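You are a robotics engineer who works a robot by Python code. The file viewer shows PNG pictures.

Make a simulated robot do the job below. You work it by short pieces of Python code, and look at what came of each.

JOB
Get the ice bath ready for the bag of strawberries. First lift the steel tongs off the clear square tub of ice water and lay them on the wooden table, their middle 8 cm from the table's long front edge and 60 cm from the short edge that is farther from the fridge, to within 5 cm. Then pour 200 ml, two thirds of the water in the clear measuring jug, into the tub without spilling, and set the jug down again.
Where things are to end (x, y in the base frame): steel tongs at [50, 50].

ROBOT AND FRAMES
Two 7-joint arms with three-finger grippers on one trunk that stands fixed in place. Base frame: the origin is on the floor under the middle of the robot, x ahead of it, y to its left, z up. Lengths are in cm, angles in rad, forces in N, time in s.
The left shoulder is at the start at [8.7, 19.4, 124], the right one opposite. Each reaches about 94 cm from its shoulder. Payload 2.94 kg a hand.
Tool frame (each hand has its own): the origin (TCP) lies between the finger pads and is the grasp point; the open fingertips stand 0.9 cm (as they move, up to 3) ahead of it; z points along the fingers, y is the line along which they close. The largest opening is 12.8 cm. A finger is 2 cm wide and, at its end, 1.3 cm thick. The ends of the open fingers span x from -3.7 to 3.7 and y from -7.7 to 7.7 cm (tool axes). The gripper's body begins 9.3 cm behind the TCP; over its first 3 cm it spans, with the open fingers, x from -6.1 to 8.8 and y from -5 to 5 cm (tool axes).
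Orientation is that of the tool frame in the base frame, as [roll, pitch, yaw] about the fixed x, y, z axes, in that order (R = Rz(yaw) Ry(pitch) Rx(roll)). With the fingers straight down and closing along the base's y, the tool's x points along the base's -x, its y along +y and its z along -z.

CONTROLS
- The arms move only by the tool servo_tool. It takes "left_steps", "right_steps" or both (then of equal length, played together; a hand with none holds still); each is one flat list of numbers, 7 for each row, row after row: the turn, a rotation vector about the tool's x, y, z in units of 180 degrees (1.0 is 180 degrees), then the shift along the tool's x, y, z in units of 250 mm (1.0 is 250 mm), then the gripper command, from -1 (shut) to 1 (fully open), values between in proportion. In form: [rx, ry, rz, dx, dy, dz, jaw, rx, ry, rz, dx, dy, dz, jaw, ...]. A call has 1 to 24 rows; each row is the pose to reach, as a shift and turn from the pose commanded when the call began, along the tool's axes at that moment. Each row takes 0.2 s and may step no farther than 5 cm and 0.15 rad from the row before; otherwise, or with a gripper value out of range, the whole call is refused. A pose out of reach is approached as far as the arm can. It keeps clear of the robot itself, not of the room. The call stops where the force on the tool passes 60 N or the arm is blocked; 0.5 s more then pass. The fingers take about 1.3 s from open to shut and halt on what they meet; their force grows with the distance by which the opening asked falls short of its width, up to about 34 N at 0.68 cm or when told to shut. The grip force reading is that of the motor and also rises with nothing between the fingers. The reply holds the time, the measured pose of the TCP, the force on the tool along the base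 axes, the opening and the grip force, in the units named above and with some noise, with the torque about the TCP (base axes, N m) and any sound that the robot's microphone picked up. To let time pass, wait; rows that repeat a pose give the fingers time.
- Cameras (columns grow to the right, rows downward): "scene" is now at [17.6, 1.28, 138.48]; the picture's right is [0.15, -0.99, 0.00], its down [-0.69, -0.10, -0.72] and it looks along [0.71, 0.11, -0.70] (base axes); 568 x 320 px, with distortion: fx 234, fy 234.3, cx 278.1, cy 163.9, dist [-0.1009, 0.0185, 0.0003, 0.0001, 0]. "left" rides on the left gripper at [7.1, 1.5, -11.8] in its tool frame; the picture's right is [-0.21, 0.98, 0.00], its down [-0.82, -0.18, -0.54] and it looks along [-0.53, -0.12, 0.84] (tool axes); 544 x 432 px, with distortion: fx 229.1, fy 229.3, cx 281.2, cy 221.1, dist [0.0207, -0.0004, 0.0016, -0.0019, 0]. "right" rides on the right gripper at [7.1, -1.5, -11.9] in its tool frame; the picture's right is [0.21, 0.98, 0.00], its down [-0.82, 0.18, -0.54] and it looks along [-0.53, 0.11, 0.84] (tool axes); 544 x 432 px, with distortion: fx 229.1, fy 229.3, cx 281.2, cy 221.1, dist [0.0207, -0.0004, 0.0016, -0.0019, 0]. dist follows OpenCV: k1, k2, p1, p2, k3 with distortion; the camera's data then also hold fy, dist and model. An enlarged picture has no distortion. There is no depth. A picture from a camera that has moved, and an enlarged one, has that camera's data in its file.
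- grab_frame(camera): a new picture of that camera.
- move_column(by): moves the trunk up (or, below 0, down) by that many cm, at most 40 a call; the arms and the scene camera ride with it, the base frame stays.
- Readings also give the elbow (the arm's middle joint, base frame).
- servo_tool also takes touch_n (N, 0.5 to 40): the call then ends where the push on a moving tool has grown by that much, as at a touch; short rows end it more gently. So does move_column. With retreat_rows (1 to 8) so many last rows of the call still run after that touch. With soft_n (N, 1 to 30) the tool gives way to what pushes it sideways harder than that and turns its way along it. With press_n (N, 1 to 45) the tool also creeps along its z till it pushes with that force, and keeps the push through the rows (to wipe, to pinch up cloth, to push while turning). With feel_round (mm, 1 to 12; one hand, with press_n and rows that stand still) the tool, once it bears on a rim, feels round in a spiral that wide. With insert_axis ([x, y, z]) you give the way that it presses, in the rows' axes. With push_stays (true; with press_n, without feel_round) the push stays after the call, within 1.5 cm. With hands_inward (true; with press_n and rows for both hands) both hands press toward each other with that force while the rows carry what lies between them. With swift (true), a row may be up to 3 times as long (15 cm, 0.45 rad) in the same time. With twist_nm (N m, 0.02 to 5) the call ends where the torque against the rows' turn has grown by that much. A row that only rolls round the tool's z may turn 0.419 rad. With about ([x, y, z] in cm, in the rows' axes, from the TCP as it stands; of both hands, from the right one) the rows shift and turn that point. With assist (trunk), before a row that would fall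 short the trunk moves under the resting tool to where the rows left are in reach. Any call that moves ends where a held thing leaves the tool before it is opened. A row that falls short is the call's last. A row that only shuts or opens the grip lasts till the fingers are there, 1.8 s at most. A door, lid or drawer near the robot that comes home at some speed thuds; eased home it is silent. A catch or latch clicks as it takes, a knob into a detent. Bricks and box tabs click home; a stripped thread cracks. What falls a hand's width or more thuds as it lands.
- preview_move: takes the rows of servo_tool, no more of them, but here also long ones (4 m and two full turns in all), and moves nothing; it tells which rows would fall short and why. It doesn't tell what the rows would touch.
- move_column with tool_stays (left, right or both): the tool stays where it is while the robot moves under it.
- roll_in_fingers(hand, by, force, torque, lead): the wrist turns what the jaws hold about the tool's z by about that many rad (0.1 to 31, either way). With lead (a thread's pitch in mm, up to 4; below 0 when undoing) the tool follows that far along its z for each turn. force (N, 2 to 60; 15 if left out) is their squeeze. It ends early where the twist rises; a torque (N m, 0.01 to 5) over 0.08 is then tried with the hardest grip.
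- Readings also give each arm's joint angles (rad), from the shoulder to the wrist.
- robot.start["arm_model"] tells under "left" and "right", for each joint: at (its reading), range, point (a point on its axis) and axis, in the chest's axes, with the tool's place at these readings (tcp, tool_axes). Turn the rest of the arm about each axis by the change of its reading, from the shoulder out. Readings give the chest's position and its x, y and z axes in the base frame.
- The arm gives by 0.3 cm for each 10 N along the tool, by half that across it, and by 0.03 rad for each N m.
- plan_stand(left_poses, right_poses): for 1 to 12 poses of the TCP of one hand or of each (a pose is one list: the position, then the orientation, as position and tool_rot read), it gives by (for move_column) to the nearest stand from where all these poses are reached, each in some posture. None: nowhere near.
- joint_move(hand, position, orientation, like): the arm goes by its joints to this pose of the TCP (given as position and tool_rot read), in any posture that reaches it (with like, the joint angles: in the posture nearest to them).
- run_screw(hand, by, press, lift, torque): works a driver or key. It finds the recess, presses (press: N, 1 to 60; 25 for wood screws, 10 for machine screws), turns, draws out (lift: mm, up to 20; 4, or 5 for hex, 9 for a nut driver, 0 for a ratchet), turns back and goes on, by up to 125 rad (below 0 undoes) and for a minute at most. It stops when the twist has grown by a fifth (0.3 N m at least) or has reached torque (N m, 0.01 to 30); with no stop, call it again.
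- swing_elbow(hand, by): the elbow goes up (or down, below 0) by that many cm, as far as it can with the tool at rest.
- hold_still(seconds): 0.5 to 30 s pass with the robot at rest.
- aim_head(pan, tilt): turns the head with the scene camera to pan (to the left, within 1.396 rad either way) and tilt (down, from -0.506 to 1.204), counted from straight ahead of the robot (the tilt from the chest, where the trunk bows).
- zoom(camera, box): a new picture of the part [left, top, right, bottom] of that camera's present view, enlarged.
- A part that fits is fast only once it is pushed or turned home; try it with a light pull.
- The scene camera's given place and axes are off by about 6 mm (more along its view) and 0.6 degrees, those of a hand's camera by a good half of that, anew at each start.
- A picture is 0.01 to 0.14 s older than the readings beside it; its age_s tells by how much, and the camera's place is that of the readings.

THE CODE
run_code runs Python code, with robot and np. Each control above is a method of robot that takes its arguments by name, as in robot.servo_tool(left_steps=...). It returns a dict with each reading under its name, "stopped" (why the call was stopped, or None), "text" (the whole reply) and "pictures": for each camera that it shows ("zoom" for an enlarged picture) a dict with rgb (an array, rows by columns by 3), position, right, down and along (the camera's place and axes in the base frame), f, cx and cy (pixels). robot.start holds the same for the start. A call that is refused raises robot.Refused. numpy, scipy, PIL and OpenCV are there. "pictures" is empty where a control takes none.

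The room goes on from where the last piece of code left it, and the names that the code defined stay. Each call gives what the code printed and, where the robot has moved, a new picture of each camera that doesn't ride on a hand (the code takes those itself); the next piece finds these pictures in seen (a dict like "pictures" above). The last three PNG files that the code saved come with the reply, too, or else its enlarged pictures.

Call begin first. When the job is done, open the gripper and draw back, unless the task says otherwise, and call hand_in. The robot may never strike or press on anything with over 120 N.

Request:
begin()

```text
The code runs in /workdir/runs/start0.
time_s: 0.0
left_position: [30.22, 38.4, 135.32]
left_tool_rot: [3.14, 0.0, 3.141]
left_ft_force: [-0.3, 0.4, 0.0]
left_torque: [-0.01, -0.02, -0.01]
left_grip_width: 12.8
left_gripper_force: 0.0
left_joint angles: [1.29, 2.431, -0.353, 1.918, 2.424, -1.892, 0.347]
left_elbow: [0.26, 47.26, 146.72]
right_position: [33.78, -1.99, 140.25]
right_tool_rot: [3.138, 0.002, -3.142]
right_ft_force: [-0.2, 0.6, -1.4]
right_torque: [-0.02, 0.03, 0.01]
right_grip_width: 12.81
right_gripper_force: 0.0
right_joint angles: [2.519, 0.986, -0.93, 1.815, -0.759, 2.011, -1.428]
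right_elbow: [35.66, -31.19, 147.38]
trunk travel left (down, up): [-45.0, 9.7]
chest position: [4.37, 0.0, 124.34]
chest axes: [[0.9115, -0.0002, -0.4113], [0.0002, 1.0, 0.0], [0.4113, -0.0001, 0.9115]]
head pan, tilt: [0.148, 0.771]
at 0 s; pictures: scene
```

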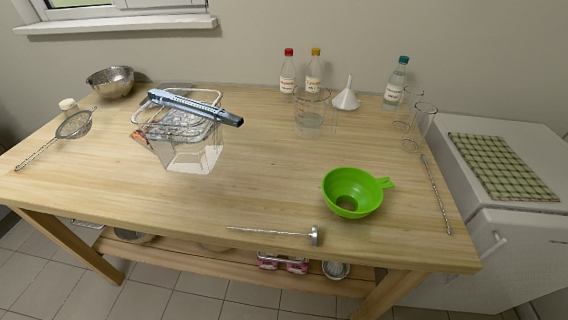

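```python
import numpy as np, cv2
from PIL import Image
print(robot.start.keys())
print(robot.start['arm_model'])
def save(p,name,s=1):
    im=Image.fromarray(np.asarray(p['rgb']).astype(np.uint8))
    if s!=1: im=im.resize((int(im.width*s),int(im.height*s)),Image.LANCZOS)
    im.save(name)
z=robot.zoom(camera='scene',box=[110,60,270,190])
print(z['text'])
p=z['pictures']['zoom']; print({k:(v if k!='rgb' else v.shape) for k,v in p.items()})
save(p,'a.png')
z=robot.zoom(camera='scene',box=[260,35,440,165]);save(z['pictures']['zoom'],'b.png')
s=robot.grab_frame(camera='scene')['pictures']['scene'];print({k:(v if k!='rgb' else v.shape) for k,v in s.items()})
save(s,'c.png',2.5)
```

```text
dict_keys(['stopped', 'text', 'time_s', 'left_position', 'left_tool_rot', 'left_ft_force', 'left_torque', 'left_grip_width', 'left_gripper_force', 'left_joint angles', 'left_elbow', 'right_position', 'right_tool_rot', 'right_ft_force', 'right_torque', 'right_grip_width', 'right_gripper_force', 'right_joint angles', 'right_elbow', 'trunk travel left (down, up)', 'chest position', 'chest axes', 'head pan, tilt', 'pictures', 'arm_model'])
{'left': {'at': [1.2898, 2.43072, -0.35256, 1.91864, 2.42513, -1.89229, 0.34732], 'range': [[-1.15192, 2.96706], [-0.40143, 2.56563], [-2.56563, 2.56563], [0.03491, 2.51327], [-2.86234, 2.86234], [-2.00713, 2.00713], [-3.00197, 3.00197]], 'point': [[2.0, 12.56, 0.0], [4.07, 19.4, 1.49], [-1.5, 27.76, 5.76], [-12.81, 47.06, 18.35], [-6.39, 45.76, 27.43], [9.21, 38.35, 42.39], [11.47, 38.36, 37.37]], 'axis': [[0.0, -0.9553, -0.2955], [0.2773, -0.2839, 0.9179], [0.5104, -0.7659, -0.3911], [0.6683, 0.6394, -0.3802], [-0.6828, 0.3244, -0.6547], [-0.31, -0.94, -0.1424], [-0.4119, -0.0021, 0.9112]], 'slides': [False, False, False, False, False, False, False], 'tcp':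 [19.01, 38.4, 20.7], 'tool_axes': [[-0.9112, 0.0008, -0.4119], [-0.0002, 1.0, 0.0023], [0.4119, 0.0021, -0.9112]]}, 'right': {'at': [2.51903, 0.98646, -0.93044, 1.81514, -0.75939, 2.00992, -1.4282], 'range': [[-1.15192, 2.96706], [-0.40143, 2.56563], [-2.56563, 2.56563], [0.03491, 2.51327], [-2.86234, 2.86234], [-2.00713, 2.00713], [-3.00197, 3.00197]], 'point': [[2.0, -12.56, 0.0], [3.26, -18.7, 3.73], [8.18, -23.29, 12.33], [19.09, -31.43, 34.1], [17.17, -22.47, 40.53], [10.49, -2.02, 48.24], [12.75, -2.01, 43.22]], 'axis': [[0.0, -0.9553, 0.2955], [0.8124, -0.1723, -0.5571], [0.4511, -0.4199, 0.7876], [-0.8723, -0.3942, 0.2894], [-0.2924, 0.8948, 0.3373], [-0.9025, -0.1416, -0.4068], [0.4106, 0.0027, -0.9118]], 'slides': [False, False, False, False, False, False, False], 'tcp': [20.26, -1.95, 26.54], 'tool_axes': [[-0.9118, 0.0006, -0.4106], [-0.0006, 1.0, 0.0027], [0.4106, 0.0027, -0.9118]]}}
2.29 times; it has an f, cx and cy of its own
{'position': array([ 17.6 ,   1.28, 138.48]), 'right': array([ 0.148, -0.989,  0.   ]), 'down': array([-0.6889, -0.1031, -0.7175]), 'along': array([ 0.7096,  0.1062, -0.6965]), 'f': 536.1, 'cx': 500.6, 'cy': 255.9, 'age_s': 0.022, 'rgb': (319, 568, 3)}
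{'position': array([ 17.6 ,   1.28, 138.48]), 'right': array([ 0.148, -0.989,  0.   ]), 'down': array([-0.6889, -0.1031, -0.7175]), 'along': array([ 0.7096,  0.1062, -0.6965]), 'f': 234.0, 'cx': 278.1, 'cy': 163.9, 'fy': 234.3, 'dist': array([-1.009e-01,  1.850e-02,  3.000e-04,  1.000e-04,  0.000e+00]), 'model': 'radial', 'age_s': 0.022, 'rgb': (320, 568, 3)}
at 0 s; pictures: a.png, b.png, c.png
```

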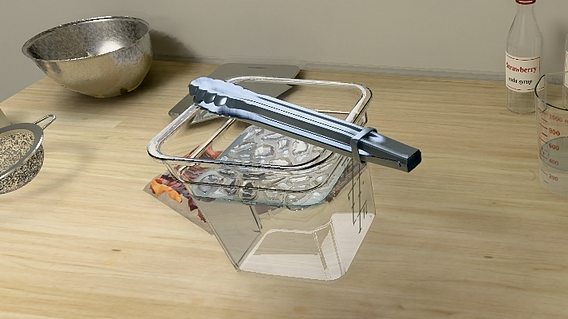

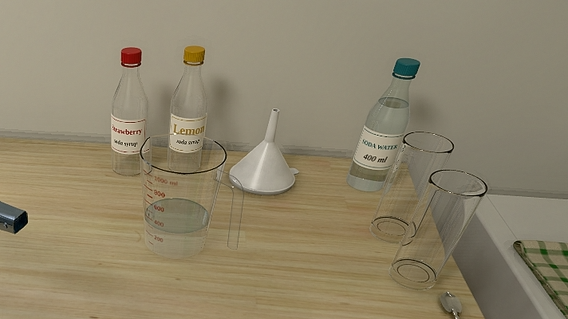

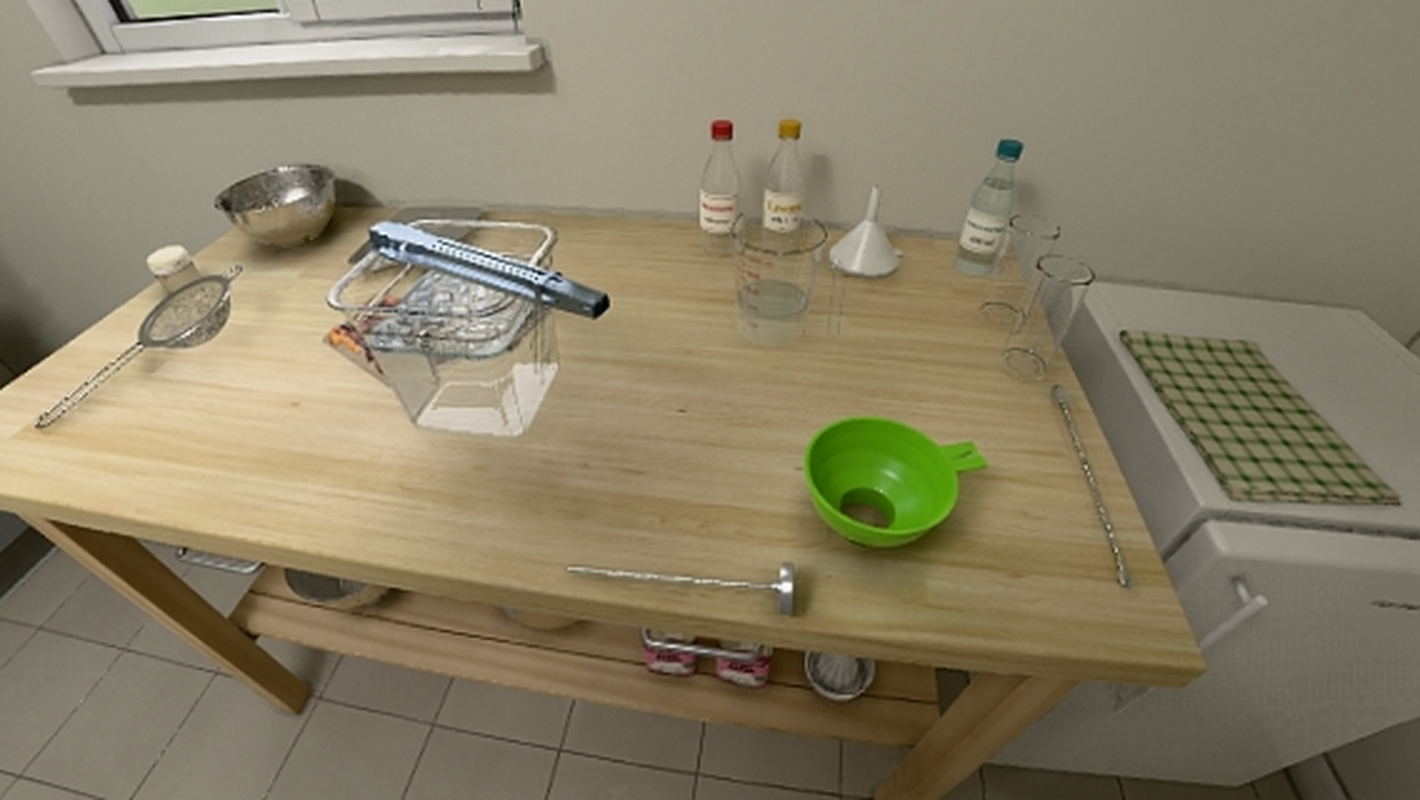

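```python
from scipy.spatial.transform import Rotation as Rot
def ray(p,u,v):
    f=p['f'];fy=p.get('fy',f)
    K=np.array([[f,0,p['cx']],[0,fy,p['cy']],[0,0,1.]])
    if 'dist' in p and p['dist'] is not None:
        xy=cv2.undistortPointsIter(np.array([[[u,v]]],float),K,np.array(p['dist'],float),None,None,(3,100,1e-9))[0,0]
    else: xy=[(u-p['cx'])/f,(v-p['cy'])/fy]
    d=xy[0]*np.array(p['right'])+xy[1]*np.array(p['down'])+np.array(p['along'])
    return np.array(p['position'],float),d/np.linalg.norm(d)
def onz(p,u,v,z):
    o,d=ray(p,u,v); return o+d*(z-o[2])/d[2]
def proj(p,X):
    X=np.atleast_2d(np.array(X,float))-np.array(p['position'])
    c=np.stack([X@np.array(p['right']),X@np.array(p['down']),X@np.array(p['along'])],1)
    f=p['f'];fy=p.get('fy',f)
    K=np.array([[f,0,p['cx']],[0,fy,p['cy']],[0,0,1.]])
    d=np.array(p['dist'],float) if 'dist' in p else np.zeros(5)
    return cv2.projectPoints(c,np.zeros(3),np.zeros(3),K,d)[0][:,0]
def tri(obs):
    A=np.zeros((3,3));b=np.zeros(3);rs=[]
    for p,u,v in obs:
        o,d=ray(p,u,v);M=np.eye(3)-np.outer(d,d);A+=M;b+=M@o;rs.append((o,M))
    X=np.linalg.solve(A,b)
    return X,[round(float(np.linalg.norm(M@(X-o))),2) for o,M in rs]
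np.set_printoptions(precision=2,suppress=True)
S0=s
L0=robot.grab_frame(camera='left')['pictures']['left']
R0=robot.grab_frame(camera='right')['pictures']['right']
save(L0,'a.png',2);save(R0,'b.png',2)
for p in (L0,R0):print({k:(v if k!='rgb' else v.shape) for k,v in p.items()})
```

```text
{'position': array([ 23.05,  40.03, 147.12]), 'right': array([0.22, 0.98, 0.  ]), 'down': array([ 0.82, -0.18,  0.54]), 'along': array([ 0.53, -0.12, -0.84]), 'f': 229.1, 'cx': 281.2, 'cy': 221.1, 'fy': 229.3, 'dist': array([ 0.02, -0.  ,  0.  , -0.  ,  0.  ]), 'model': 'radial', 'age_s': 0.028, 'rgb': (432, 544, 3)}
{'position': array([ 26.75,  -3.78, 151.98]), 'right': array([-0.21,  0.98,  0.  ]), 'down': array([0.82, 0.18, 0.54]), 'along': array([ 0.53,  0.12, -0.84]), 'f': 229.1, 'cx': 281.2, 'cy': 221.1, 'fy': 229.3, 'dist': array([ 0.02, -0.  ,  0.  , -0.  ,  0.  ]), 'model': 'radial', 'age_s': 0.048, 'rgb': (432, 544, 3)}
at 0 s; pictures: a.png, b.png
```

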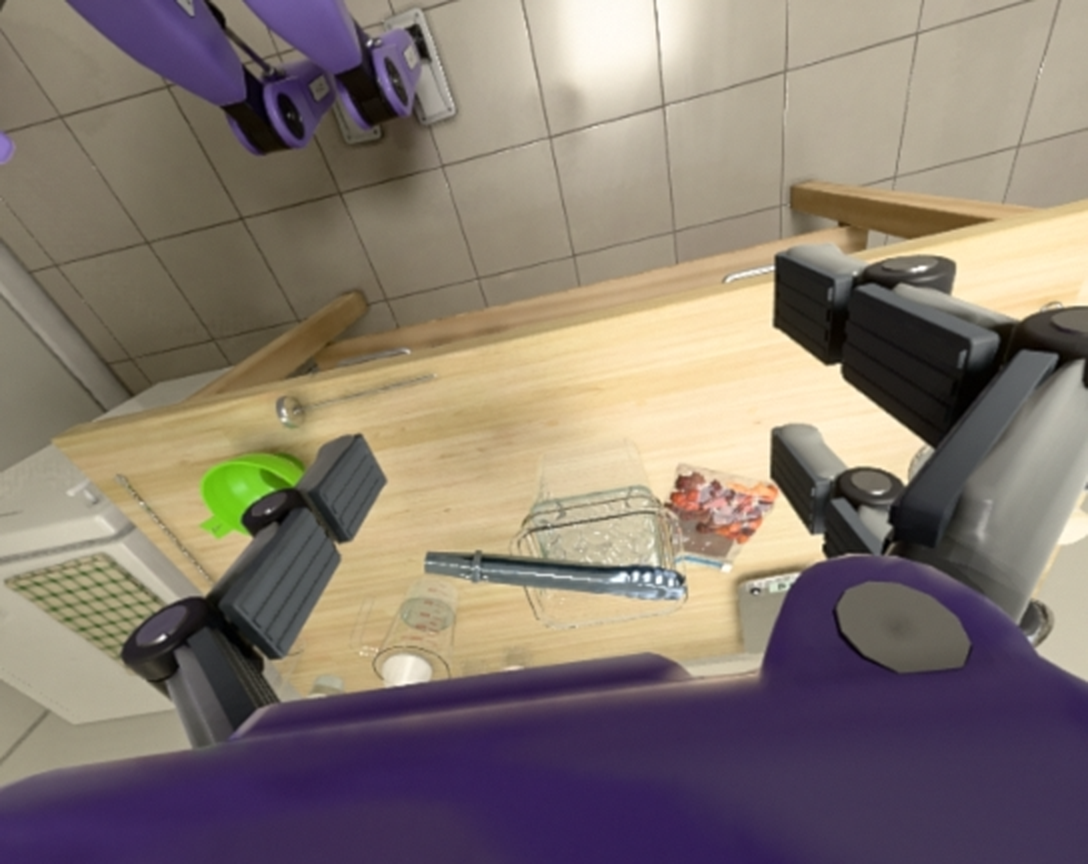

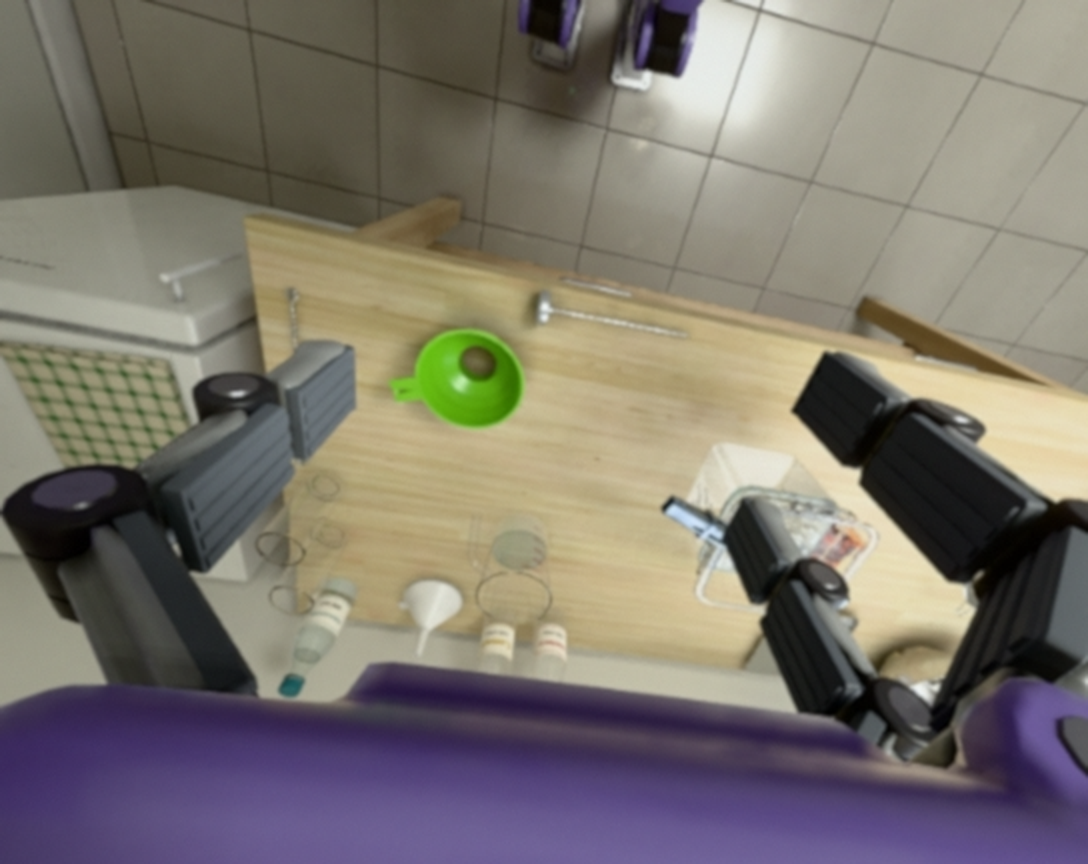

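```python
def sc(p,u,v,s): return (p,(u+.5)/s-.5,(v+.5)/s-.5)
print('corner',tri([sc(S0,1205,668,2.5),sc(R0,246,217,2),sc(L0,53,439,2)]))
print('thermo tip',tri([sc(S0,567,569,2.5),sc(R0,686,334,2),sc(L0,437,377,2)]))
print('spoon end',tri([sc(S0,1126,585,2.5),sc(R0,293,290,2),sc(L0,120,476,2)]))
print('tong hinge',tri([sc(S0,603,303,2.5),sc(R0,667,505,2),sc(L0,426,563,2)]))
print('tong tip',tri([sc(S0,372,234,2.5),sc(L0,686,583,2)]))
print('jug rim',tri([sc(S0,780,235,2.5),sc(R0,514,597,2),sc(L0,410,665,2)]))
print('jug water',tri([sc(S0,772,299,2.5),sc(R0,518,549,2),sc(L0,423,615,2)]))
```

```text
corner (array([ 42.46, -40.55,  88.7 ]), [0.57, 0.4, 0.37])
thermo tip (array([44.63, 17.8 , 89.54]), [0.28, 0.21, 0.42])
spoon end (array([ 50.27, -35.76,  88.97]), [0.52, 0.4, 0.33])
tong hinge (array([ 59.15,  15.93, 109.76]), [0.2, 0.19, 0.03])
tong tip (array([ 69.6 ,  45.12, 109.41]), [0.07, 0.07])
jug rim (array([ 86.33,   1.11, 103.81]), [0.42, 0.49, 0.09])
jug water (array([85.62,  1.06, 94.68]), [0.33, 0.13, 0.27])
at 0 s; pictures: none, as the robot has not moved
```

```python
ST=dict(robot.start)
def upd(r):
    for k,v in r.items():
        if k not in('pictures',): ST[k]=v
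    return r
def Rof(e): return Rot.from_euler('xyz',e).as_matrix()
def eul(R): return Rot.from_matrix(R).as_euler('xyz')
def pose(h): return np.array(ST[h+'_position'],float),Rof(ST[h+'_tool_rot'])
JAW={'left':1.0,'right':1.0}
def jaw_of(w): return float(np.clip(w/12.8*2-1,-1,1))
def Rz(a): return Rot.from_euler('z',a,degrees=True).as_matrix()
def Ry(a): return Rot.from_euler('y',a,degrees=True).as_matrix()
def Rx(a): return Rot.from_euler('x',a,degrees=True).as_matrix()
DOWN=np.diag([-1.,1,-1])
def rows_for(h,poses,jaw=None,base=None):
    p0,R0_=base if base is not None else pose(h)
    out=[]
    for i,(p,R) in enumerate(poses):
        rv=Rot.from_matrix(R0_.T@R).as_rotvec()/np.pi
        d=R0_.T@(np.array(p)-p0)/25.
        j=JAW[h] if jaw is None else (jaw[i] if hasattr(jaw,'__len__') else jaw)
        out+= [float(x) for x in rv]+[float(x) for x in d]+[float(j)]
    return out
def interp(p0,R0_,p1,R1,step=3.,astep=0.1,ease=True,nmin=1):
    rv=Rot.from_matrix(R0_.T@R1).as_rotvec()
    n=max(np.linalg.norm(p1-p0)/step,np.linalg.norm(rv)/astep)
    if ease: n*=1.5
    n=max(nmin,int(np.ceil(n)))
    t=np.arange(1,n+1)/n
    if ease: t=3*t**2-2*t**3
    return [(p0+(p1-p0)*a,R0_@Rot.from_rotvec(rv*a).as_matrix()) for a in t]
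def brief(h,r=None):
    print(h,'t',ST['time_s'],'pos',np.array(ST[h+'_position']),'rot',ST[h+'_tool_rot'],'F',ST[h+'_ft_force'],'T',ST[h+'_torque'],'w',ST[h+'_grip_width'],'gf',ST[h+'_gripper_force'],'stop',ST.get('stopped'))
def play(h,poses,jaw=None,verbose=True,**kw):
    base=pose(h);r=None
    for i in range(0,len(poses),24):
        ch=poses[i:i+24]
        r=upd(robot.servo_tool(**{h+'_steps':rows_for(h,ch,jaw,base)},**kw))
        if jaw is not None: JAW[h]=jaw
        base=ch[-1]
        if r['stopped'] or np.linalg.norm(pose(h)[0]-base[0])>1.0:
            print('!!',r['text']);break
    if verbose: brief(h)
    return r
def goto(h,p=None,R=None,jaw=None,step=4.,astep=0.12,ease=True,**kw):
    p0,R0_=pose(h)
    p=p0 if p is None else np.array(p,float); R=R0_ if R is None else R
    return play(h,interp(p0,R0_,p,R,step,astep,ease),jaw,**kw)
def prev(h,poses):
    r=robot.preview_move(**{h+'_steps':rows_for(h,poses)});print(r['text']);return r
def grab(c): return robot.grab_frame(camera=c)['pictures'][c]
def zoom(c,box): return robot.zoom(camera=c,box=[float(b) for b in box])['pictures']['zoom']
prev('left',[(np.array([52,34,128.]),DOWN)])
r=goto('left',[52,34,128],DOWN)
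print(r['text'])
L1=grab('left');save(L1,'a.png',2)
```

```text
every row is in reach
left t 2.4 pos [ 51.88  34.15 127.9 ] rot [3.14, -0.002, 3.141] F [-1.3, 0.0, -0.3] T [0.01, -0.01, -0.02] w 12.8 gf 0.0 stop None
time_s: 2.4
left_position: [51.88, 34.15, 127.9]
left_tool_rot: [3.14, -0.002, 3.141]
left_ft_force: [-1.3, 0.0, -0.3]
left_torque: [0.01, -0.01, -0.02]
left_grip_width: 12.8
left_gripper_force: 0.0
left_joint angles: [0.03, 2.403, 0.541, 1.497, 2.316, -1.613, 0.344]
left_elbow: [19.77, 42.94, 148.65]
right_position: [33.78, -1.98, 140.26]
right_tool_rot: [3.14, 0.002, -3.142]
right_ft_force: [0.0, 0.3, -0.3]
right_torque: [0.0, 0.0, -0.01]
right_grip_width: 12.81
right_gripper_force: 0.1
right_joint angles: [2.519, 0.986, -0.93, 1.815, -0.759, 2.009, -1.428]
right_elbow: [35.66, -31.19, 147.38]
left joints allow a turn about the tool's z of: [3.491, -2.793]
trunk travel left (down, up): [-45.0, 9.7]
chest position: [4.36, 0.01, 124.37]
chest axes: [[0.9118, -0.0001, -0.4107], [0.0001, 1.0, -0.0001], [0.4107, 0.0, 0.9118]]
head pan, tilt: [0.148, 0.771]
at 2 s; pictures: scene, a.png
```

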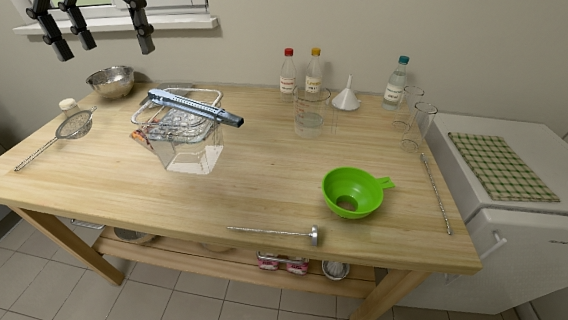

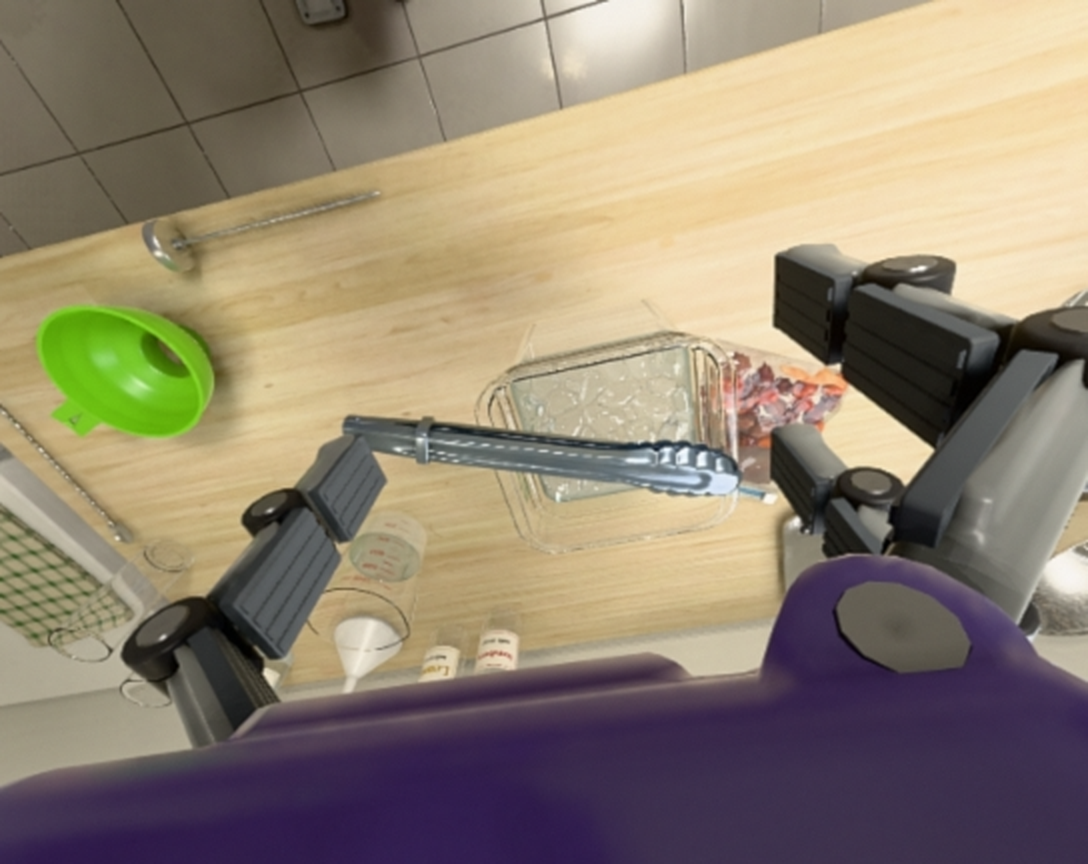

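```python
ZL1=zoom('left',[160,140,390,300]);save(ZL1,'a.png',2)
ZS1=zoom('scene',[125,75,255,148]);save(ZS1,'b.png',2)
print(tri([sc(S0,603,303,2.5),sc(R0,667,505,2),sc(L0,426,563,2),sc(L1,344,428,2)]))
print(tri([sc(S0,372,234,2.5),sc(L0,686,583,2),sc(L1,741,474,2)]))
print('thermo tip',tri([sc(S0,567,569,2.5),sc(R0,686,334,2),sc(L0,437,377,2),sc(L1,380,193,2)]))
```

```text
(array([ 58.87,  15.85, 109.98]), [0.22, 0.19, 0.22, 0.22])
(array([ 69.87,  45.15, 109.34]), [0.2, 0.06, 0.23])
thermo tip (array([44.7 , 17.79, 89.48]), [0.3, 0.26, 0.39, 0.11])
at 2 s; pictures: a.png, b.png
```

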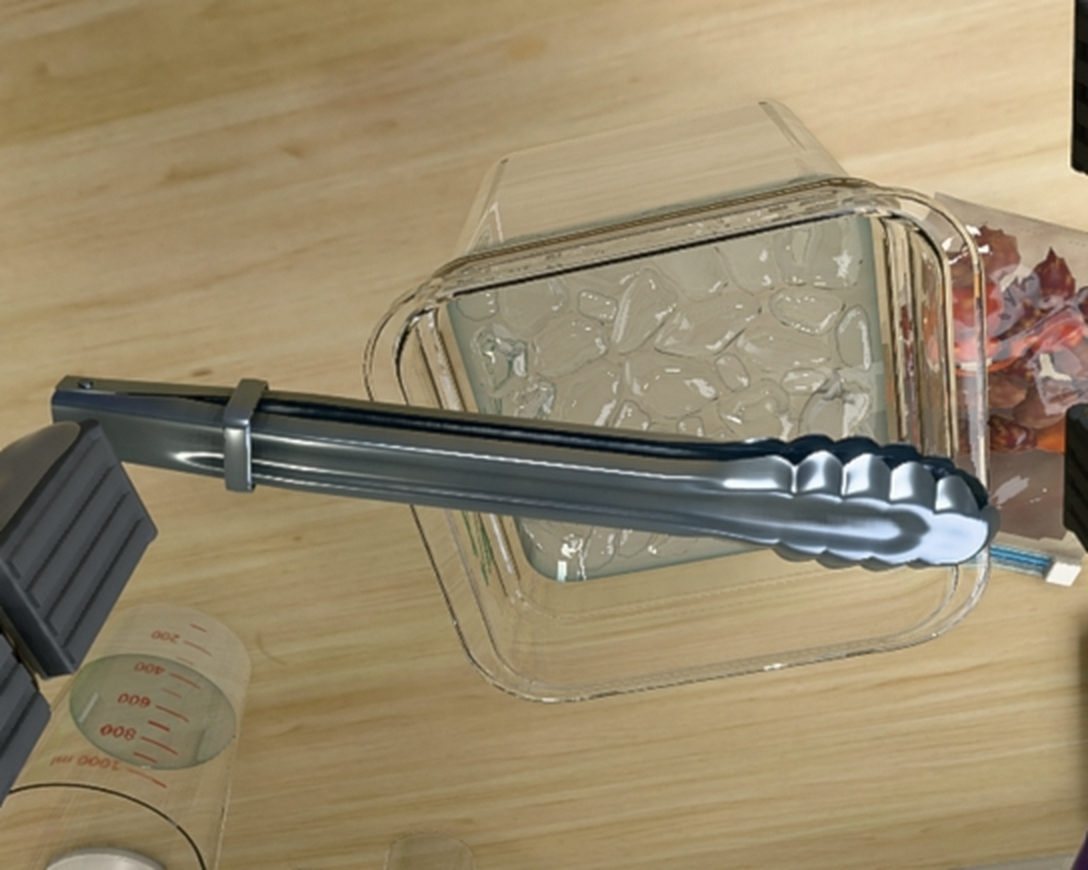

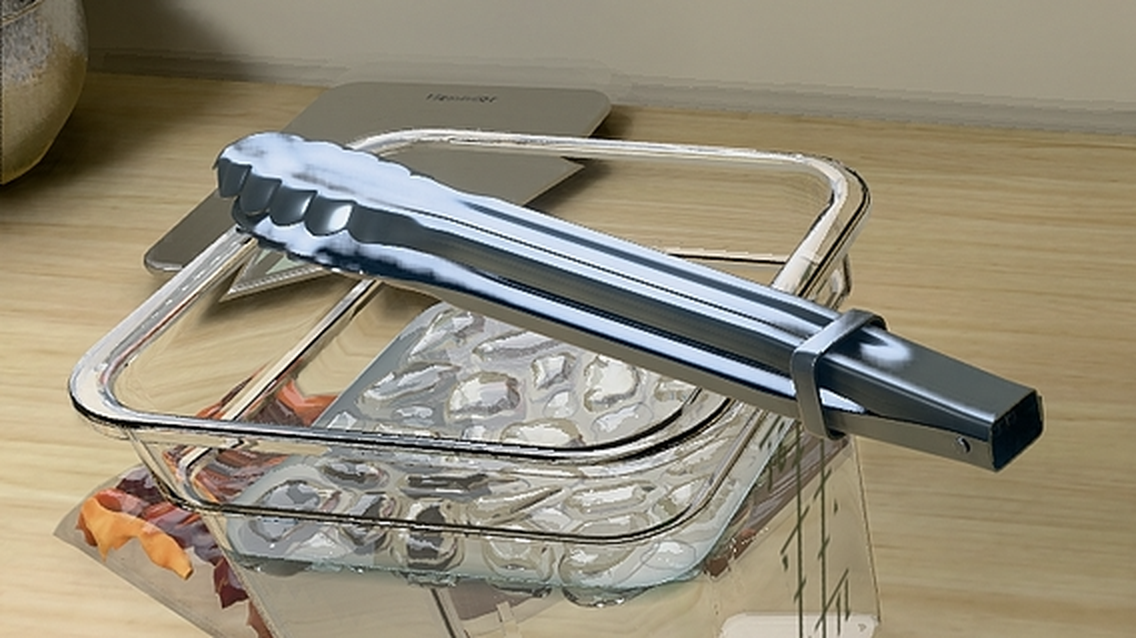

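```python
print('pin',tri([sc(ZL1,88,384,2),sc(ZS1,963,444,2)]))
print('end near top',tri([sc(ZL1,53,391,2),sc(ZS1,992,424,2)]))
print('end near bottom',tri([sc(ZL1,66,377,2),sc(ZS1,996,471,2)]))
print('ring near top',tri([sc(ZL1,236,418,2),sc(ZS1,803,357,2)]))
print('ring far top',tri([sc(ZL1,238,490,2),sc(ZS1,866,314,2)]))
print('ring near bot',tri([sc(ZL1,254,381,2),sc(ZS1,830,438,2)]))
print('tip top',tri([sc(ZL1,992,525,2),sc(ZS1,222,152,2)]))
# rim at different z
rimL=[(366,350),(385,305),(440,267),(640,215),(840,178),(920,192),(975,235),(986,330),(989,590),(975,620),(930,642),(770,670),(570,701),(510,692),(470,655),(430,560),(368,400)]
rimS=[(70,390),(85,355),(160,290),(370,140),(420,129),(600,138),(810,153),(860,175),(869,205),(850,250),(740,385),(680,440),(590,462),(400,450),(130,428),(85,415)]
import matplotlib; matplotlib.use('Agg'); import matplotlib.pyplot as plt
fig,ax=plt.subplots(1,3,figsize=(15,5))
for a,z in zip(ax,[107,108,109]):
    A=np.array([onz(*sc(ZL1,u,v,2),z) for u,v in rimL]);B=np.array([onz(*sc(ZS1,u,v,2),z) for u,v in rimS])
    a.plot(A[:,1],A[:,0],'r.-');a.plot(B[:,1],B[:,0],'b.-');a.set_aspect('equal');a.invert_xaxis();a.grid();a.set_title(z)
plt.savefig('a.png')
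```

```text
pin (array([ 58.22,  16.98, 109.49]), [0.19, 0.19])
end near top (array([ 58.01,  16.12, 110.21]), [0.05, 0.05])
end near bottom (array([ 58.05,  16.07, 108.88]), [0.24, 0.24])
ring near top (array([ 59.77,  21.71, 110.76]), [0.2, 0.2])
ring far top (array([ 62.32,  20.77, 110.72]), [0.26, 0.26])
ring near bot (array([ 59.95,  21.52, 108.04]), [0.19, 0.19])
tip top (array([ 69.71,  44.86, 110.08]), [0.21, 0.21])
Traceback (most recent call last):
  File "code6", line 12, in <module>
    import matplotlib; matplotlib.use('Agg'); import matplotlib.pyplot as plt
    ^^^^^^^^^^^^^^^^^
ModuleNotFoundError: No module named 'matplotlib'
at 2 s; pictures: none, as the robot has not moved
```

```python
for z in [107,107.5,108,108.5]:
    A=np.array([onz(*sc(ZL1,u,v,2),z) for u,v in rimL]);B=np.array([onz(*sc(ZS1,u,v,2),z) for u,v in rimS])
    print(z,cv2.minAreaRect(A[:,:2].astype(np.float32)),cv2.minAreaRect(B[:,:2].astype(np.float32)))
def topview(p,z,x0,x1,y0,y1,s=15):
    xs=np.arange(x1,x0,-1/s);ys=np.arange(y1,y0,-1/s)
    Y,X=np.meshgrid(ys,xs)
    uv=proj(p,np.stack([X.ravel(),Y.ravel(),np.full(X.size,z)],1)).reshape(*X.shape,2).astype(np.float32)
    im=cv2.remap(np.asarray(p['rgb']).astype(np.uint8),uv[...,0],uv[...,1],cv2.INTER_CUBIC)
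    for x in range(int(np.ceil(x0/5))*5,int(x1)+1,5):
        cv2.putText(im,str(x),(0,int((x1-x)*s)),0,.45,(255,0,0),1)
        for y in range(int(np.ceil(y0/5))*5,int(y1)+1,5):
            cv2.drawMarker(im,(int((y1-y)*s),int((x1-x)*s)),(255,0,0),0,7,1)
    for y in range(int(np.ceil(y0/5))*5,int(y1)+1,5): cv2.putText(im,str(y),(int((y1-y)*s),12),0,.45,(255,0,0),1)
    return im
Image.fromarray(np.hstack([topview(ZL1,107.8,50,82,12,50),topview(ZS1,107.8,50,82,12,50)])).save('a.png')
```

```text
107 ((67.90538024902344, 35.1217041015625), (20.59477996826172, 21.096397399902344), 0.6258508563041687) ((68.31405639648438, 35.719520568847656), (19.444536209106445, 21.05856704711914), 0.0440831333398819)
107.5 ((67.5540771484375, 35.1285400390625), (20.28082847595215, 20.77480697631836), 0.6258639097213745) ((67.5094223022461, 35.173362731933594), (19.1361026763916, 20.724502563476562), 0.04400387778878212)
108 ((67.20277404785156, 35.1353759765625), (19.966888427734375, 20.45322036743164), 0.6258619427680969) ((66.70480346679688, 34.62721252441406), (18.827646255493164, 20.390457153320312), 0.04403671994805336)
108.5 ((66.85147094726562, 35.14220428466797), (19.65294647216797, 20.131622314453125), 0.6258755922317505) ((65.9001693725586, 34.081058502197266), (18.519195556640625, 20.056411743164062), 0.04407063499093056)
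at 2 s; pictures: a.png
```

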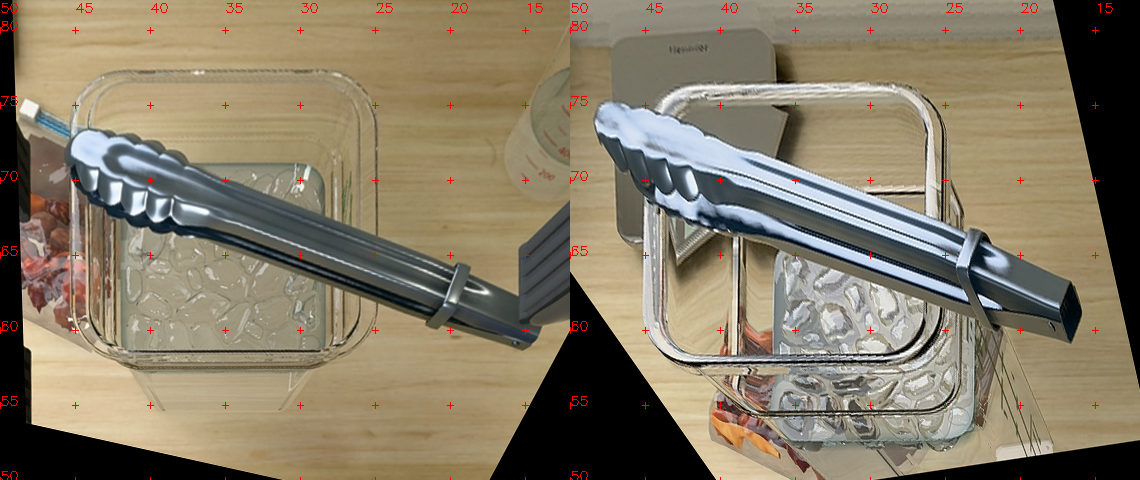

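```python
RG=Rz(70)@DOWN
prev('left',[(np.array([64.5,30.6,124.]),RG),(np.array([64.5,30.6,110.]),RG),(np.array([50,50,120.]),Rz(90)@DOWN),(np.array([50,50,92.]),Rz(90)@DOWN)])
r=goto('left',[64.5,30.6,124],RG)
print(r['text'])
def grip(h,j,n=1):
    JAW[h]=j
    r=upd(robot.servo_tool(**{h+'_steps':[0,0,0,0,0,0,float(j)]*n}));brief(h);return r
G={}
for w in (12.8,6,2.5):
    grip('left',jaw_of(w),2)
    G[w]=(grab('left'),zoom('scene',[100,0,260,130]),pose('left'))
Image.fromarray(np.vstack([G[w][1]['rgb'] for w in G])).save('a.png')
Image.fromarray(np.hstack([G[w][0]['rgb'] for w in G])).save('b.png')
```

```text
left hand would fall short: row 1 (row 1: joint 2 at its end (1 is at the shoulder); short by 1.2 cm and 0.105 rad; another posture of the arm reaches the last pose; with assist the robot looks for a place from which the rows are in reach)
!! time_s: 5.7
left_position: [63.61, 30.83, 124.64]
left_tool_rot: [3.141, 0.002, -2.03]
left_ft_force: [0.0, -0.3, -0.3]
left_torque: [0.02, 0.03, -0.03]
left_grip_width: 12.8
left_gripper_force: 0.0
left_joint angles: [-0.817, 2.566, 1.538, 1.028, 1.913, -1.803, 1.464]
left_elbow: [32.06, 39.37, 139.49]
left hand out of reach, approached as far as the arm can: row 14 (row 14: joint 2 at its end (1 is at the shoulder); short by 0.7 cm and 0.052 rad)
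right_position: [33.76, -2.0, 140.24]
right_tool_rot: [3.138, 0.002, -3.142]
right_ft_force: [-0.5, -0.1, 1.6]
right_torque: [0.01, 0.02, 0.02]
right_grip_width: 12.81
right_gripper_force: 0.1
right_joint angles: [2.51, 0.988, -0.932, 1.822, -0.763, 2.005, -1.429]
right_elbow: [35.91, -31.13, 147.68]
left joints allow a turn about the tool's z of: [4.363, -1.396]
trunk travel left (down, up): [-45.0, 9.7]
chest position: [4.25, -0.06, 124.63]
chest axes: [[0.9134, 0.0001, -0.407], [0.0, 1.0, 0.0001], [0.407, -0.0001, 0.9134]]
head pan, tilt: [0.148, 0.771]
left t 5.7 pos [ 63.61  30.83 124.64] rot [3.141, 0.002, -2.03] F [0.0, -0.3, -0.3] T [0.02, 0.03, -0.03] w 12.8 gf 0.0 stop None
time_s: 5.7
left_position: [63.61, 30.83, 124.64]
left_tool_rot: [3.141, 0.002, -2.03]
left_ft_force: [0.0, -0.3, -0.3]
left_torque: [0.02, 0.03, -0.03]
left_grip_width: 12.8
left_gripper_force: 0.0
left_joint angles: [-0.817, 2.566, 1.538, 1.028, 1.913, -1.803, 1.464]
left_elbow: [32.06, 39.37, 139.49]
left hand out of reach, approached as far as the arm can: row 14 (row 14: joint 2 at its end (1 is at the shoulder); short by 0.7 cm and 0.052 rad)
right_position: [33.76, -2.0, 140.24]
right_tool_rot: [3.138, 0.002, -3.142]
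right_ft_force: [-0.5, -0.1, 1.6]
right_torque: [0.01, 0.02, 0.02]
right_grip_width: 12.81
right_gripper_force: 0.1
right_joint angles: [2.51, 0.988, -0.932, 1.822, -0.763, 2.005, -1.429]
right_elbow: [35.91, -31.13, 147.68]
left joints allow a turn about the tool's z of: [4.363, -1.396]
trunk travel left (down, up): [-45.0, 9.7]
chest position: [4.25, -0.06, 124.63]
chest axes: [[0.9134, 0.0001, -0.407], [0.0, 1.0, 0.0001], [0.407, -0.0001, 0.9134]]
head pan, tilt: [0.148, 0.771]
left t 6.2 pos [ 63.58  30.84 124.61] rot [-3.14, 0.001, -2.031] F [-0.9, 0.6, 0.1] T [-0.01, -0.03, -0.01] w 12.8 gf 0.0 stop None
left t 7.7 pos [ 63.59  30.86 124.61] rot [-3.14, 0.001, -2.031] F [0.3, -0.4, 0.6] T [-0.03, -0.03, 0.04] w 5.96 gf 0.1 stop None
left t 8.8 pos [ 63.59  30.86 124.61] rot [-3.14, 0.001, -2.031] F [0.9, -0.6, 0.4] T [0.06, -0.01, -0.04] w 2.45 gf 0.0 stop None
at 9 s; pictures: scene, a.png, b.png
```

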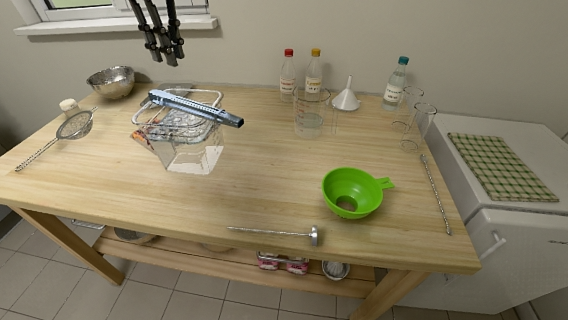

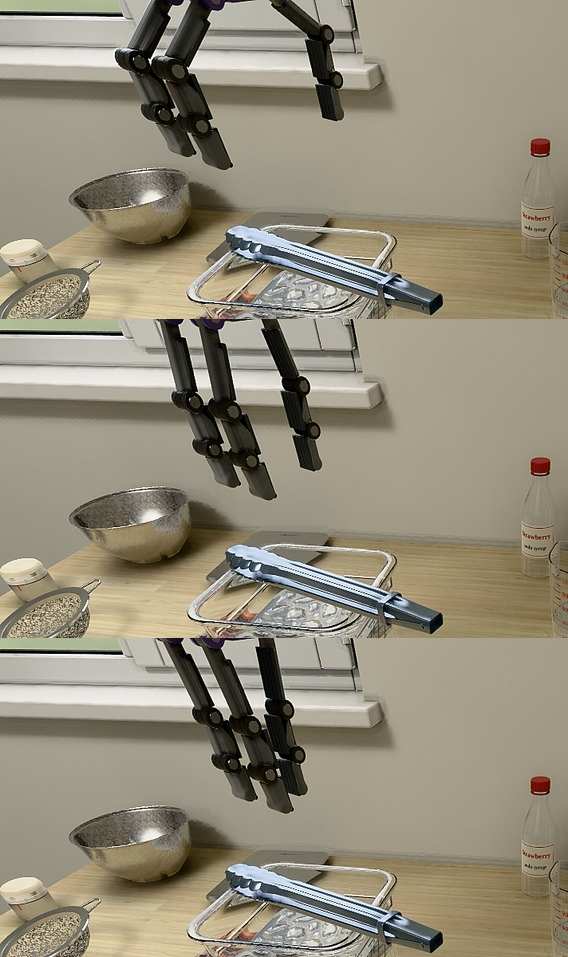

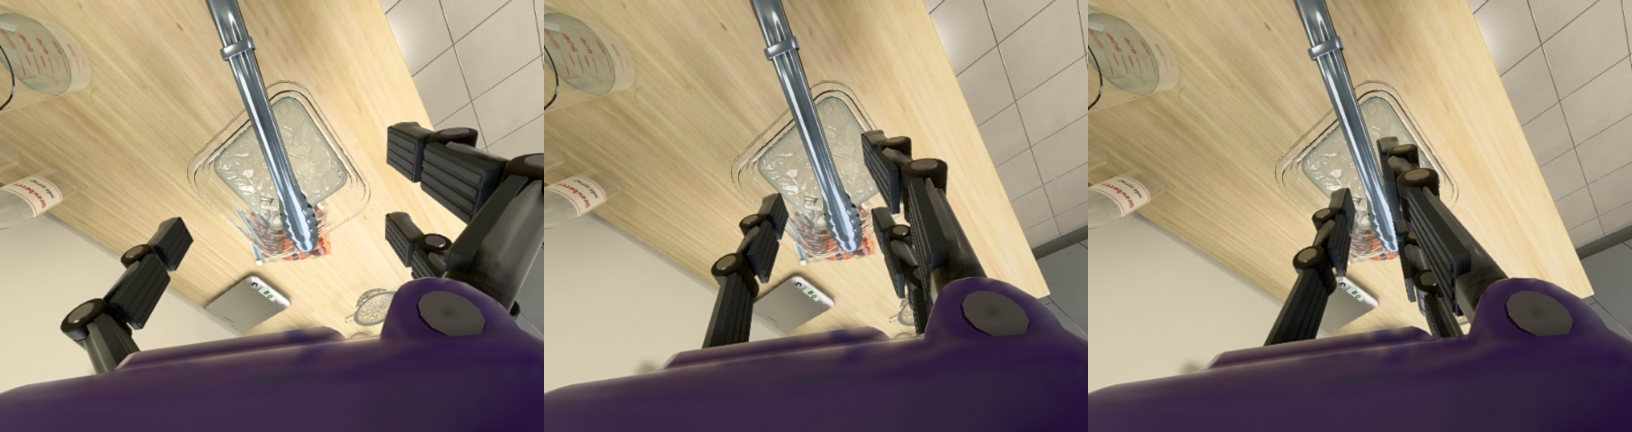

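```python
def toolplane(p,P,u,v,ax,val):
    o,d=ray(p,u,v);o=P[1].T@(o-P[0]);d=P[1].T@d
    return o+d*(val-o[ax])/d[ax]
for w,pts,pts2 in [(12.8,[(180,217),(192,236)],[(387,127),(387,161)]),(6,[(779-544,192),(786-544,210)],[(861-544,133),(863-544,160)]),(2.5,[(1349-1088,188),(1355-1088,206)],[(1378-1088,139),(1380-1088,165)])]:
    print(w,[toolplane(G[w][0],G[w][2],u,v,1,-w/2) for u,v in pts],[toolplane(G[w][0],G[w][2],u,v,1,w/2) for u,v in pts2])
# scene view: pad tip points
for k,w in enumerate(G):
    P=G[w][2]
    print(w,[ (zz,(proj(G[w][1],P[0]+P[1]@np.array([0,-w/2,zz]))[0]+[0,319*k]).round()) for zz in (0,1,2,3)])
AM=robot.start['arm_model']
def chest():
    return np.array(ST['chest position']),np.array(ST['chest axes']).T
def fk(h,q,ch=None,allp=False):
    m=AM[h];R=np.eye(3);t=np.zeros(3);pts=[];axs=[]
    for i in range(7):
        a=np.array(m['axis'][i]);a=a/np.linalg.norm(a);p=np.array(m['point'][i])
        pts.append(R@p+t);axs.append(R@a)
        Ri=Rot.from_rotvec(a*(q[i]-m['at'][i])).as_matrix()
        t=t+R@(p-Ri@p);R=R@Ri
    c,C=ch if ch is not None else chest()
    P=c+C@(R@np.array(m['tcp'])+t);RR=C@R@np.array(m['tool_axes']).T
    if allp: return P,RR,np.array(pts)@C.T+c,np.array(axs)@C.T
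    return P,RR
for h in('left','right'):
    P,RR,pts,_=fk(h,ST[h+'_joint angles'],allp=True);print(P,pose(h)[0],Rot.from_matrix(RR.T@pose(h)[1]).magnitude(),pts[3],ST[h+'_elbow'])
```

```text
12.8 [array([ 0.94, -6.4 ,  0.81]), array([-0.75, -6.4 ,  0.99])] [array([3.72, 6.4 , 0.67]), array([1.97, 6.4 , 0.53])]
6 [array([ 1.07, -3.  ,  2.72]), array([-0.47, -3.  ,  2.83])] [array([3.93, 3.  , 1.87]), array([2.04, 3.  , 2.8 ])]
2.5 [array([ 0.77, -1.25,  3.19]), array([-0.88, -1.25,  3.48])] [array([ 0.7 ,  1.25, 15.64]), array([2.31, 1.25, 2.16])]
12.8 [(0, array([326., 104.])), (1, array([329., 115.])), (2, array([331., 126.])), (3, array([334., 136.]))]
6 [(0, array([297., 431.])), (1, array([300., 443.])), (2, array([303., 454.])), (3, array([306., 465.]))]
2.5 [(0, array([281., 755.])), (1, array([285., 767.])), (2, array([288., 778.])), (3, array([292., 789.]))]
[ 63.5   30.74 124.68] [ 63.59  30.86 124.61] 0.0019356385120141058 [ 32.01  39.27 139.72] [32.0, 39.38, 139.78]
[ 33.79  -1.99 140.25] [ 33.78  -1.99 140.25] 0.003761854661478785 [ 35.74 -31.57 147.76] [35.91, -31.13, 147.68]
at 9 s; pictures: none, as the robot has not moved
```

```python
def ik(h,P,R,q0,ch=None,it=60,center=0.0,margin=0.02):
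    lim=np.array(AM[h]['range']);lo=lim[:,0]+margin;hi=lim[:,1]-margin;mid=lim.mean(1);hw=(hi-lo)/2
    q=np.clip(np.array(q0,float),lo,hi)
    for k in range(it):
        p,r,pts,ax=fk(h,q,ch,True)
        e=np.r_[(P-p)/30,Rot.from_matrix(R@r.T).as_rotvec()]
        J=np.vstack([np.cross(ax,p-pts).T/30,ax.T])
        if np.linalg.norm(e)<1e-4 and (center==0 or k>it-8):break
        W=np.ones(7)
        for _ in range(3):
            Jw=J*W;Ji=(Jw.T@np.linalg.inv(Jw@Jw.T+1e-4*np.eye(6)))*W[:,None]
            dq=Ji@e
            if center and k<it-8:
                g=-((q-mid)/hw)**7*center
                dq+=(np.eye(7)-Ji@J)@(g*W)
            bad=((q+dq>hi)&(q>=hi-1e-6))|((q+dq<lo)&(q<=lo+1e-6))
            if not bad.any():break
            W[bad]=0
        m=np.abs(dq).max()
        if m>0.3:dq*=0.3/m
        q=np.clip(q+dq,lo,hi)
    p,r=fk(h,q,ch)
    return q,np.linalg.norm(P-p),Rot.from_matrix(R@r.T).magnitude()
def marg(h,q):
    lim=np.array(AM[h]['range']);return np.minimum(q-lim[:,0],lim[:,1]-q).min()
rng=np.random.default_rng(0)
def postures(h,P,R,n=20,ch=None):
    lim=np.array(AM[h]['range']);out=[]
    for i in range(n):
        q,e1,e2=ik(h,np.array(P,float),R,rng.uniform(lim[:,0],lim[:,1]),ch,it=60,center=0.5)
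        if e1<0.1 and e2<0.01 and all(np.abs(q-o).max()>0.3 for o in out): out.append(q)
    return out
def track(h,q,poses,ch=None,center=0.3):
    qs=[];worst=0
    for P,R in poses:
        q,e1,e2=ik(h,np.array(P,float),R,q,ch,it=14,center=center);qs.append(q);worst=max(worst,e1,e2*30)
    return np.array(qs),worst
def path(wps,step=5,astep=0.2):
    out=[(np.array(wps[0][0],float),wps[0][1])]
    for (a,A),(b,B) in zip(wps[:-1],wps[1:]): out+=interp(np.array(a,float),A,np.array(b,float),B,step,astep,False)
    return out
for yaw in (70,-110):
    Rg=Rz(yaw)@DOWN;Rp=Rz(yaw+20)@DOWN
    pp=path([([64.5,30.6,122],Rg),([64.5,30.6,111],Rg),([64.5,30.6,119],Rg),([49.5,50,119],Rp),([49.5,50,92],Rp)])
    for q in postures('left',*pp[0]):
        qs,w=track('left',q,pp)
        print(yaw,q,'elbow',fk('left',q,allp=True)[2][3],'worst',round(w,2),'marg',round(min(marg('left',x) for x in qs),2),qs[-1],fk('left',qs[-1],allp=True)[2][3])
```

```text
70 [ 2.34  1.3  -1.7   1.27 -1.18  1.68 -1.48] elbow [ 33.13  42.   140.8 ] worst 0.0 marg 0.27 [ 1.58  1.76 -1.61  1.67 -1.37  1.07 -1.35] [ 19.81  53.4  131.48]
70 [ 2.44  0.12  1.88  1.27 -1.9  -1.73  0.35] elbow [ 40.99   7.21 139.59] worst 0.0 marg 0.28 [ 1.89  0.25  1.98  1.66 -1.43 -1.44  0.04] [ 45.2   16.86 120.45]
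70 [ 2.54  0.16  2.06  1.27  1.1   1.62 -2.75] elbow [ 39.74   7.86 142.78] worst 0.03 marg 0.02 [ 2.33  0.64  2.55  1.64  1.09  0.8  -2.98] [ 42.84  25.59 138.14]
70 [ 2.31  1.31 -1.66  1.27  1.94 -1.7   1.66] elbow [ 33.29  42.15 140.28] worst 0.0 marg 0.27 [ 1.57  1.76 -1.6   1.67  1.77 -1.07  1.79] [ 19.81  53.41 131.45]
-110 [2.47 0.13 1.92 1.27 1.21 1.7  0.36] elbow [ 40.71   7.3  140.32] worst 0.0 marg 0.31 [1.91 0.26 2.   1.66 1.69 1.42 0.03] [ 45.3   16.96 121.24]
-110 [ 2.34  1.3  -1.71  1.27 -1.18  1.68  1.66] elbow [ 33.11  41.98 140.87] worst 0.0 marg 0.27 [ 1.58  1.76 -1.61  1.67 -1.37  1.07  1.79] [ 19.82  53.4  131.5 ]
-110 [ 2.31  1.31 -1.65  1.27  1.94 -1.7  -1.48] elbow [ 33.31  42.17 140.21] worst 0.0 marg 0.27 [ 1.57  1.76 -1.6   1.67  1.77 -1.07 -1.35] [ 19.8   53.42 131.43]
at 9 s; pictures: none, as the robot has not moved
```

```python
def jmove(h,P,R,like=None):
    kw={} if like is None else {'like':[float(x) for x in like]}
    r=upd(robot.joint_move(hand=h,position=[float(x) for x in P],orientation=[float(x) for x in eul(R)],**kw));brief(h);print(ST[h+'_joint angles'],ST[h+'_elbow']);return r
goto('left',[54,38,130],Rz(40)@DOWN,jaw=jaw_of(6.5))
q,e1,e2=ik('left',np.array([60,33,128.]),RG,[2.31,1.31,-1.66,1.27,1.94,-1.7,1.66],center=0.3);print(q,e1,e2)
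r=jmove('left',[60,33,128],RG,q);print(r['text'])
```

```text
left t 10.4 pos [ 53.9  38.2 129.9] rot [-3.136, 0.0, -2.448] F [-0.7, -0.4, -0.2] T [0.02, 0.0, -0.05] w 6.45 gf 0.0 stop None
[ 2.46  1.41 -1.68  1.34  1.97 -1.82  1.66] 1.514081076077773e-07 4.867931670670292e-09
left t 17.3 pos [ 59.95  32.96 127.91] rot [3.141, -0.003, -1.922] F [-0.5, 0.2, 0.2] T [0.0, 0.03, 0.01] w 6.45 gf 0.1 stop None
[2.391, 1.408, -1.585, 1.335, 1.941, -1.85, 1.676] [30.05, 44.04, 141.17]
time_s: 17.3
left_position: [59.95, 32.96, 127.91]
left_tool_rot: [3.141, -0.003, -1.922]
left_ft_force: [-0.5, 0.2, 0.2]
left_torque: [0.0, 0.03, 0.01]
left_grip_width: 6.45
left_gripper_force: 0.1
left_joint angles: [2.391, 1.408, -1.585, 1.335, 1.941, -1.85, 1.676]
left_elbow: [30.05, 44.04, 141.17]
right_position: [33.82, -1.98, 140.23]
right_tool_rot: [3.14, 0.0, -3.142]
right_ft_force: [-0.2, -0.3, -0.8]
right_torque: [0.02, -0.02, -0.01]
right_grip_width: 12.81
right_gripper_force: 0.1
right_joint angles: [2.515, 0.986, -0.93, 1.817, -0.761, 2.009, -1.428]
right_elbow: [35.72, -31.34, 147.72]
trunk travel left (down, up): [-45.0, 9.7]
chest position: [4.36, 0.02, 124.38]
chest axes: [[0.9119, -0.0001, -0.4105], [0.0, 1.0, -0.0001], [0.4105, 0.0001, 0.9119]]
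head pan, tilt: [0.148, 0.771]
at 17 s; pictures: scene
```

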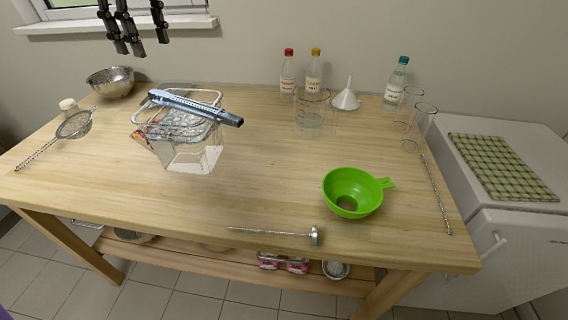

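```python
goto('left',[64.4,30.4,117],RG)
L2=grab('left');save(L2,'a.png',2)
Z=zoom('scene',[125,50,255,148]);save(Z,'b.png',2)
Image.fromarray(np.hstack([topview(L2,110.7,52,78,12,50),topview(G[6][0],110.7,52,78,12,50)])).save('c.png')
```

```text
left t 18.6 pos [ 64.43  30.57 116.99] rot [-3.141, 0.001, -1.923] F [-0.1, 0.1, 0.1] T [0.01, 0.01, 0.01] w 6.45 gf 0.1 stop None
at 19 s; pictures: scene, a.png, b.png, c.png
```

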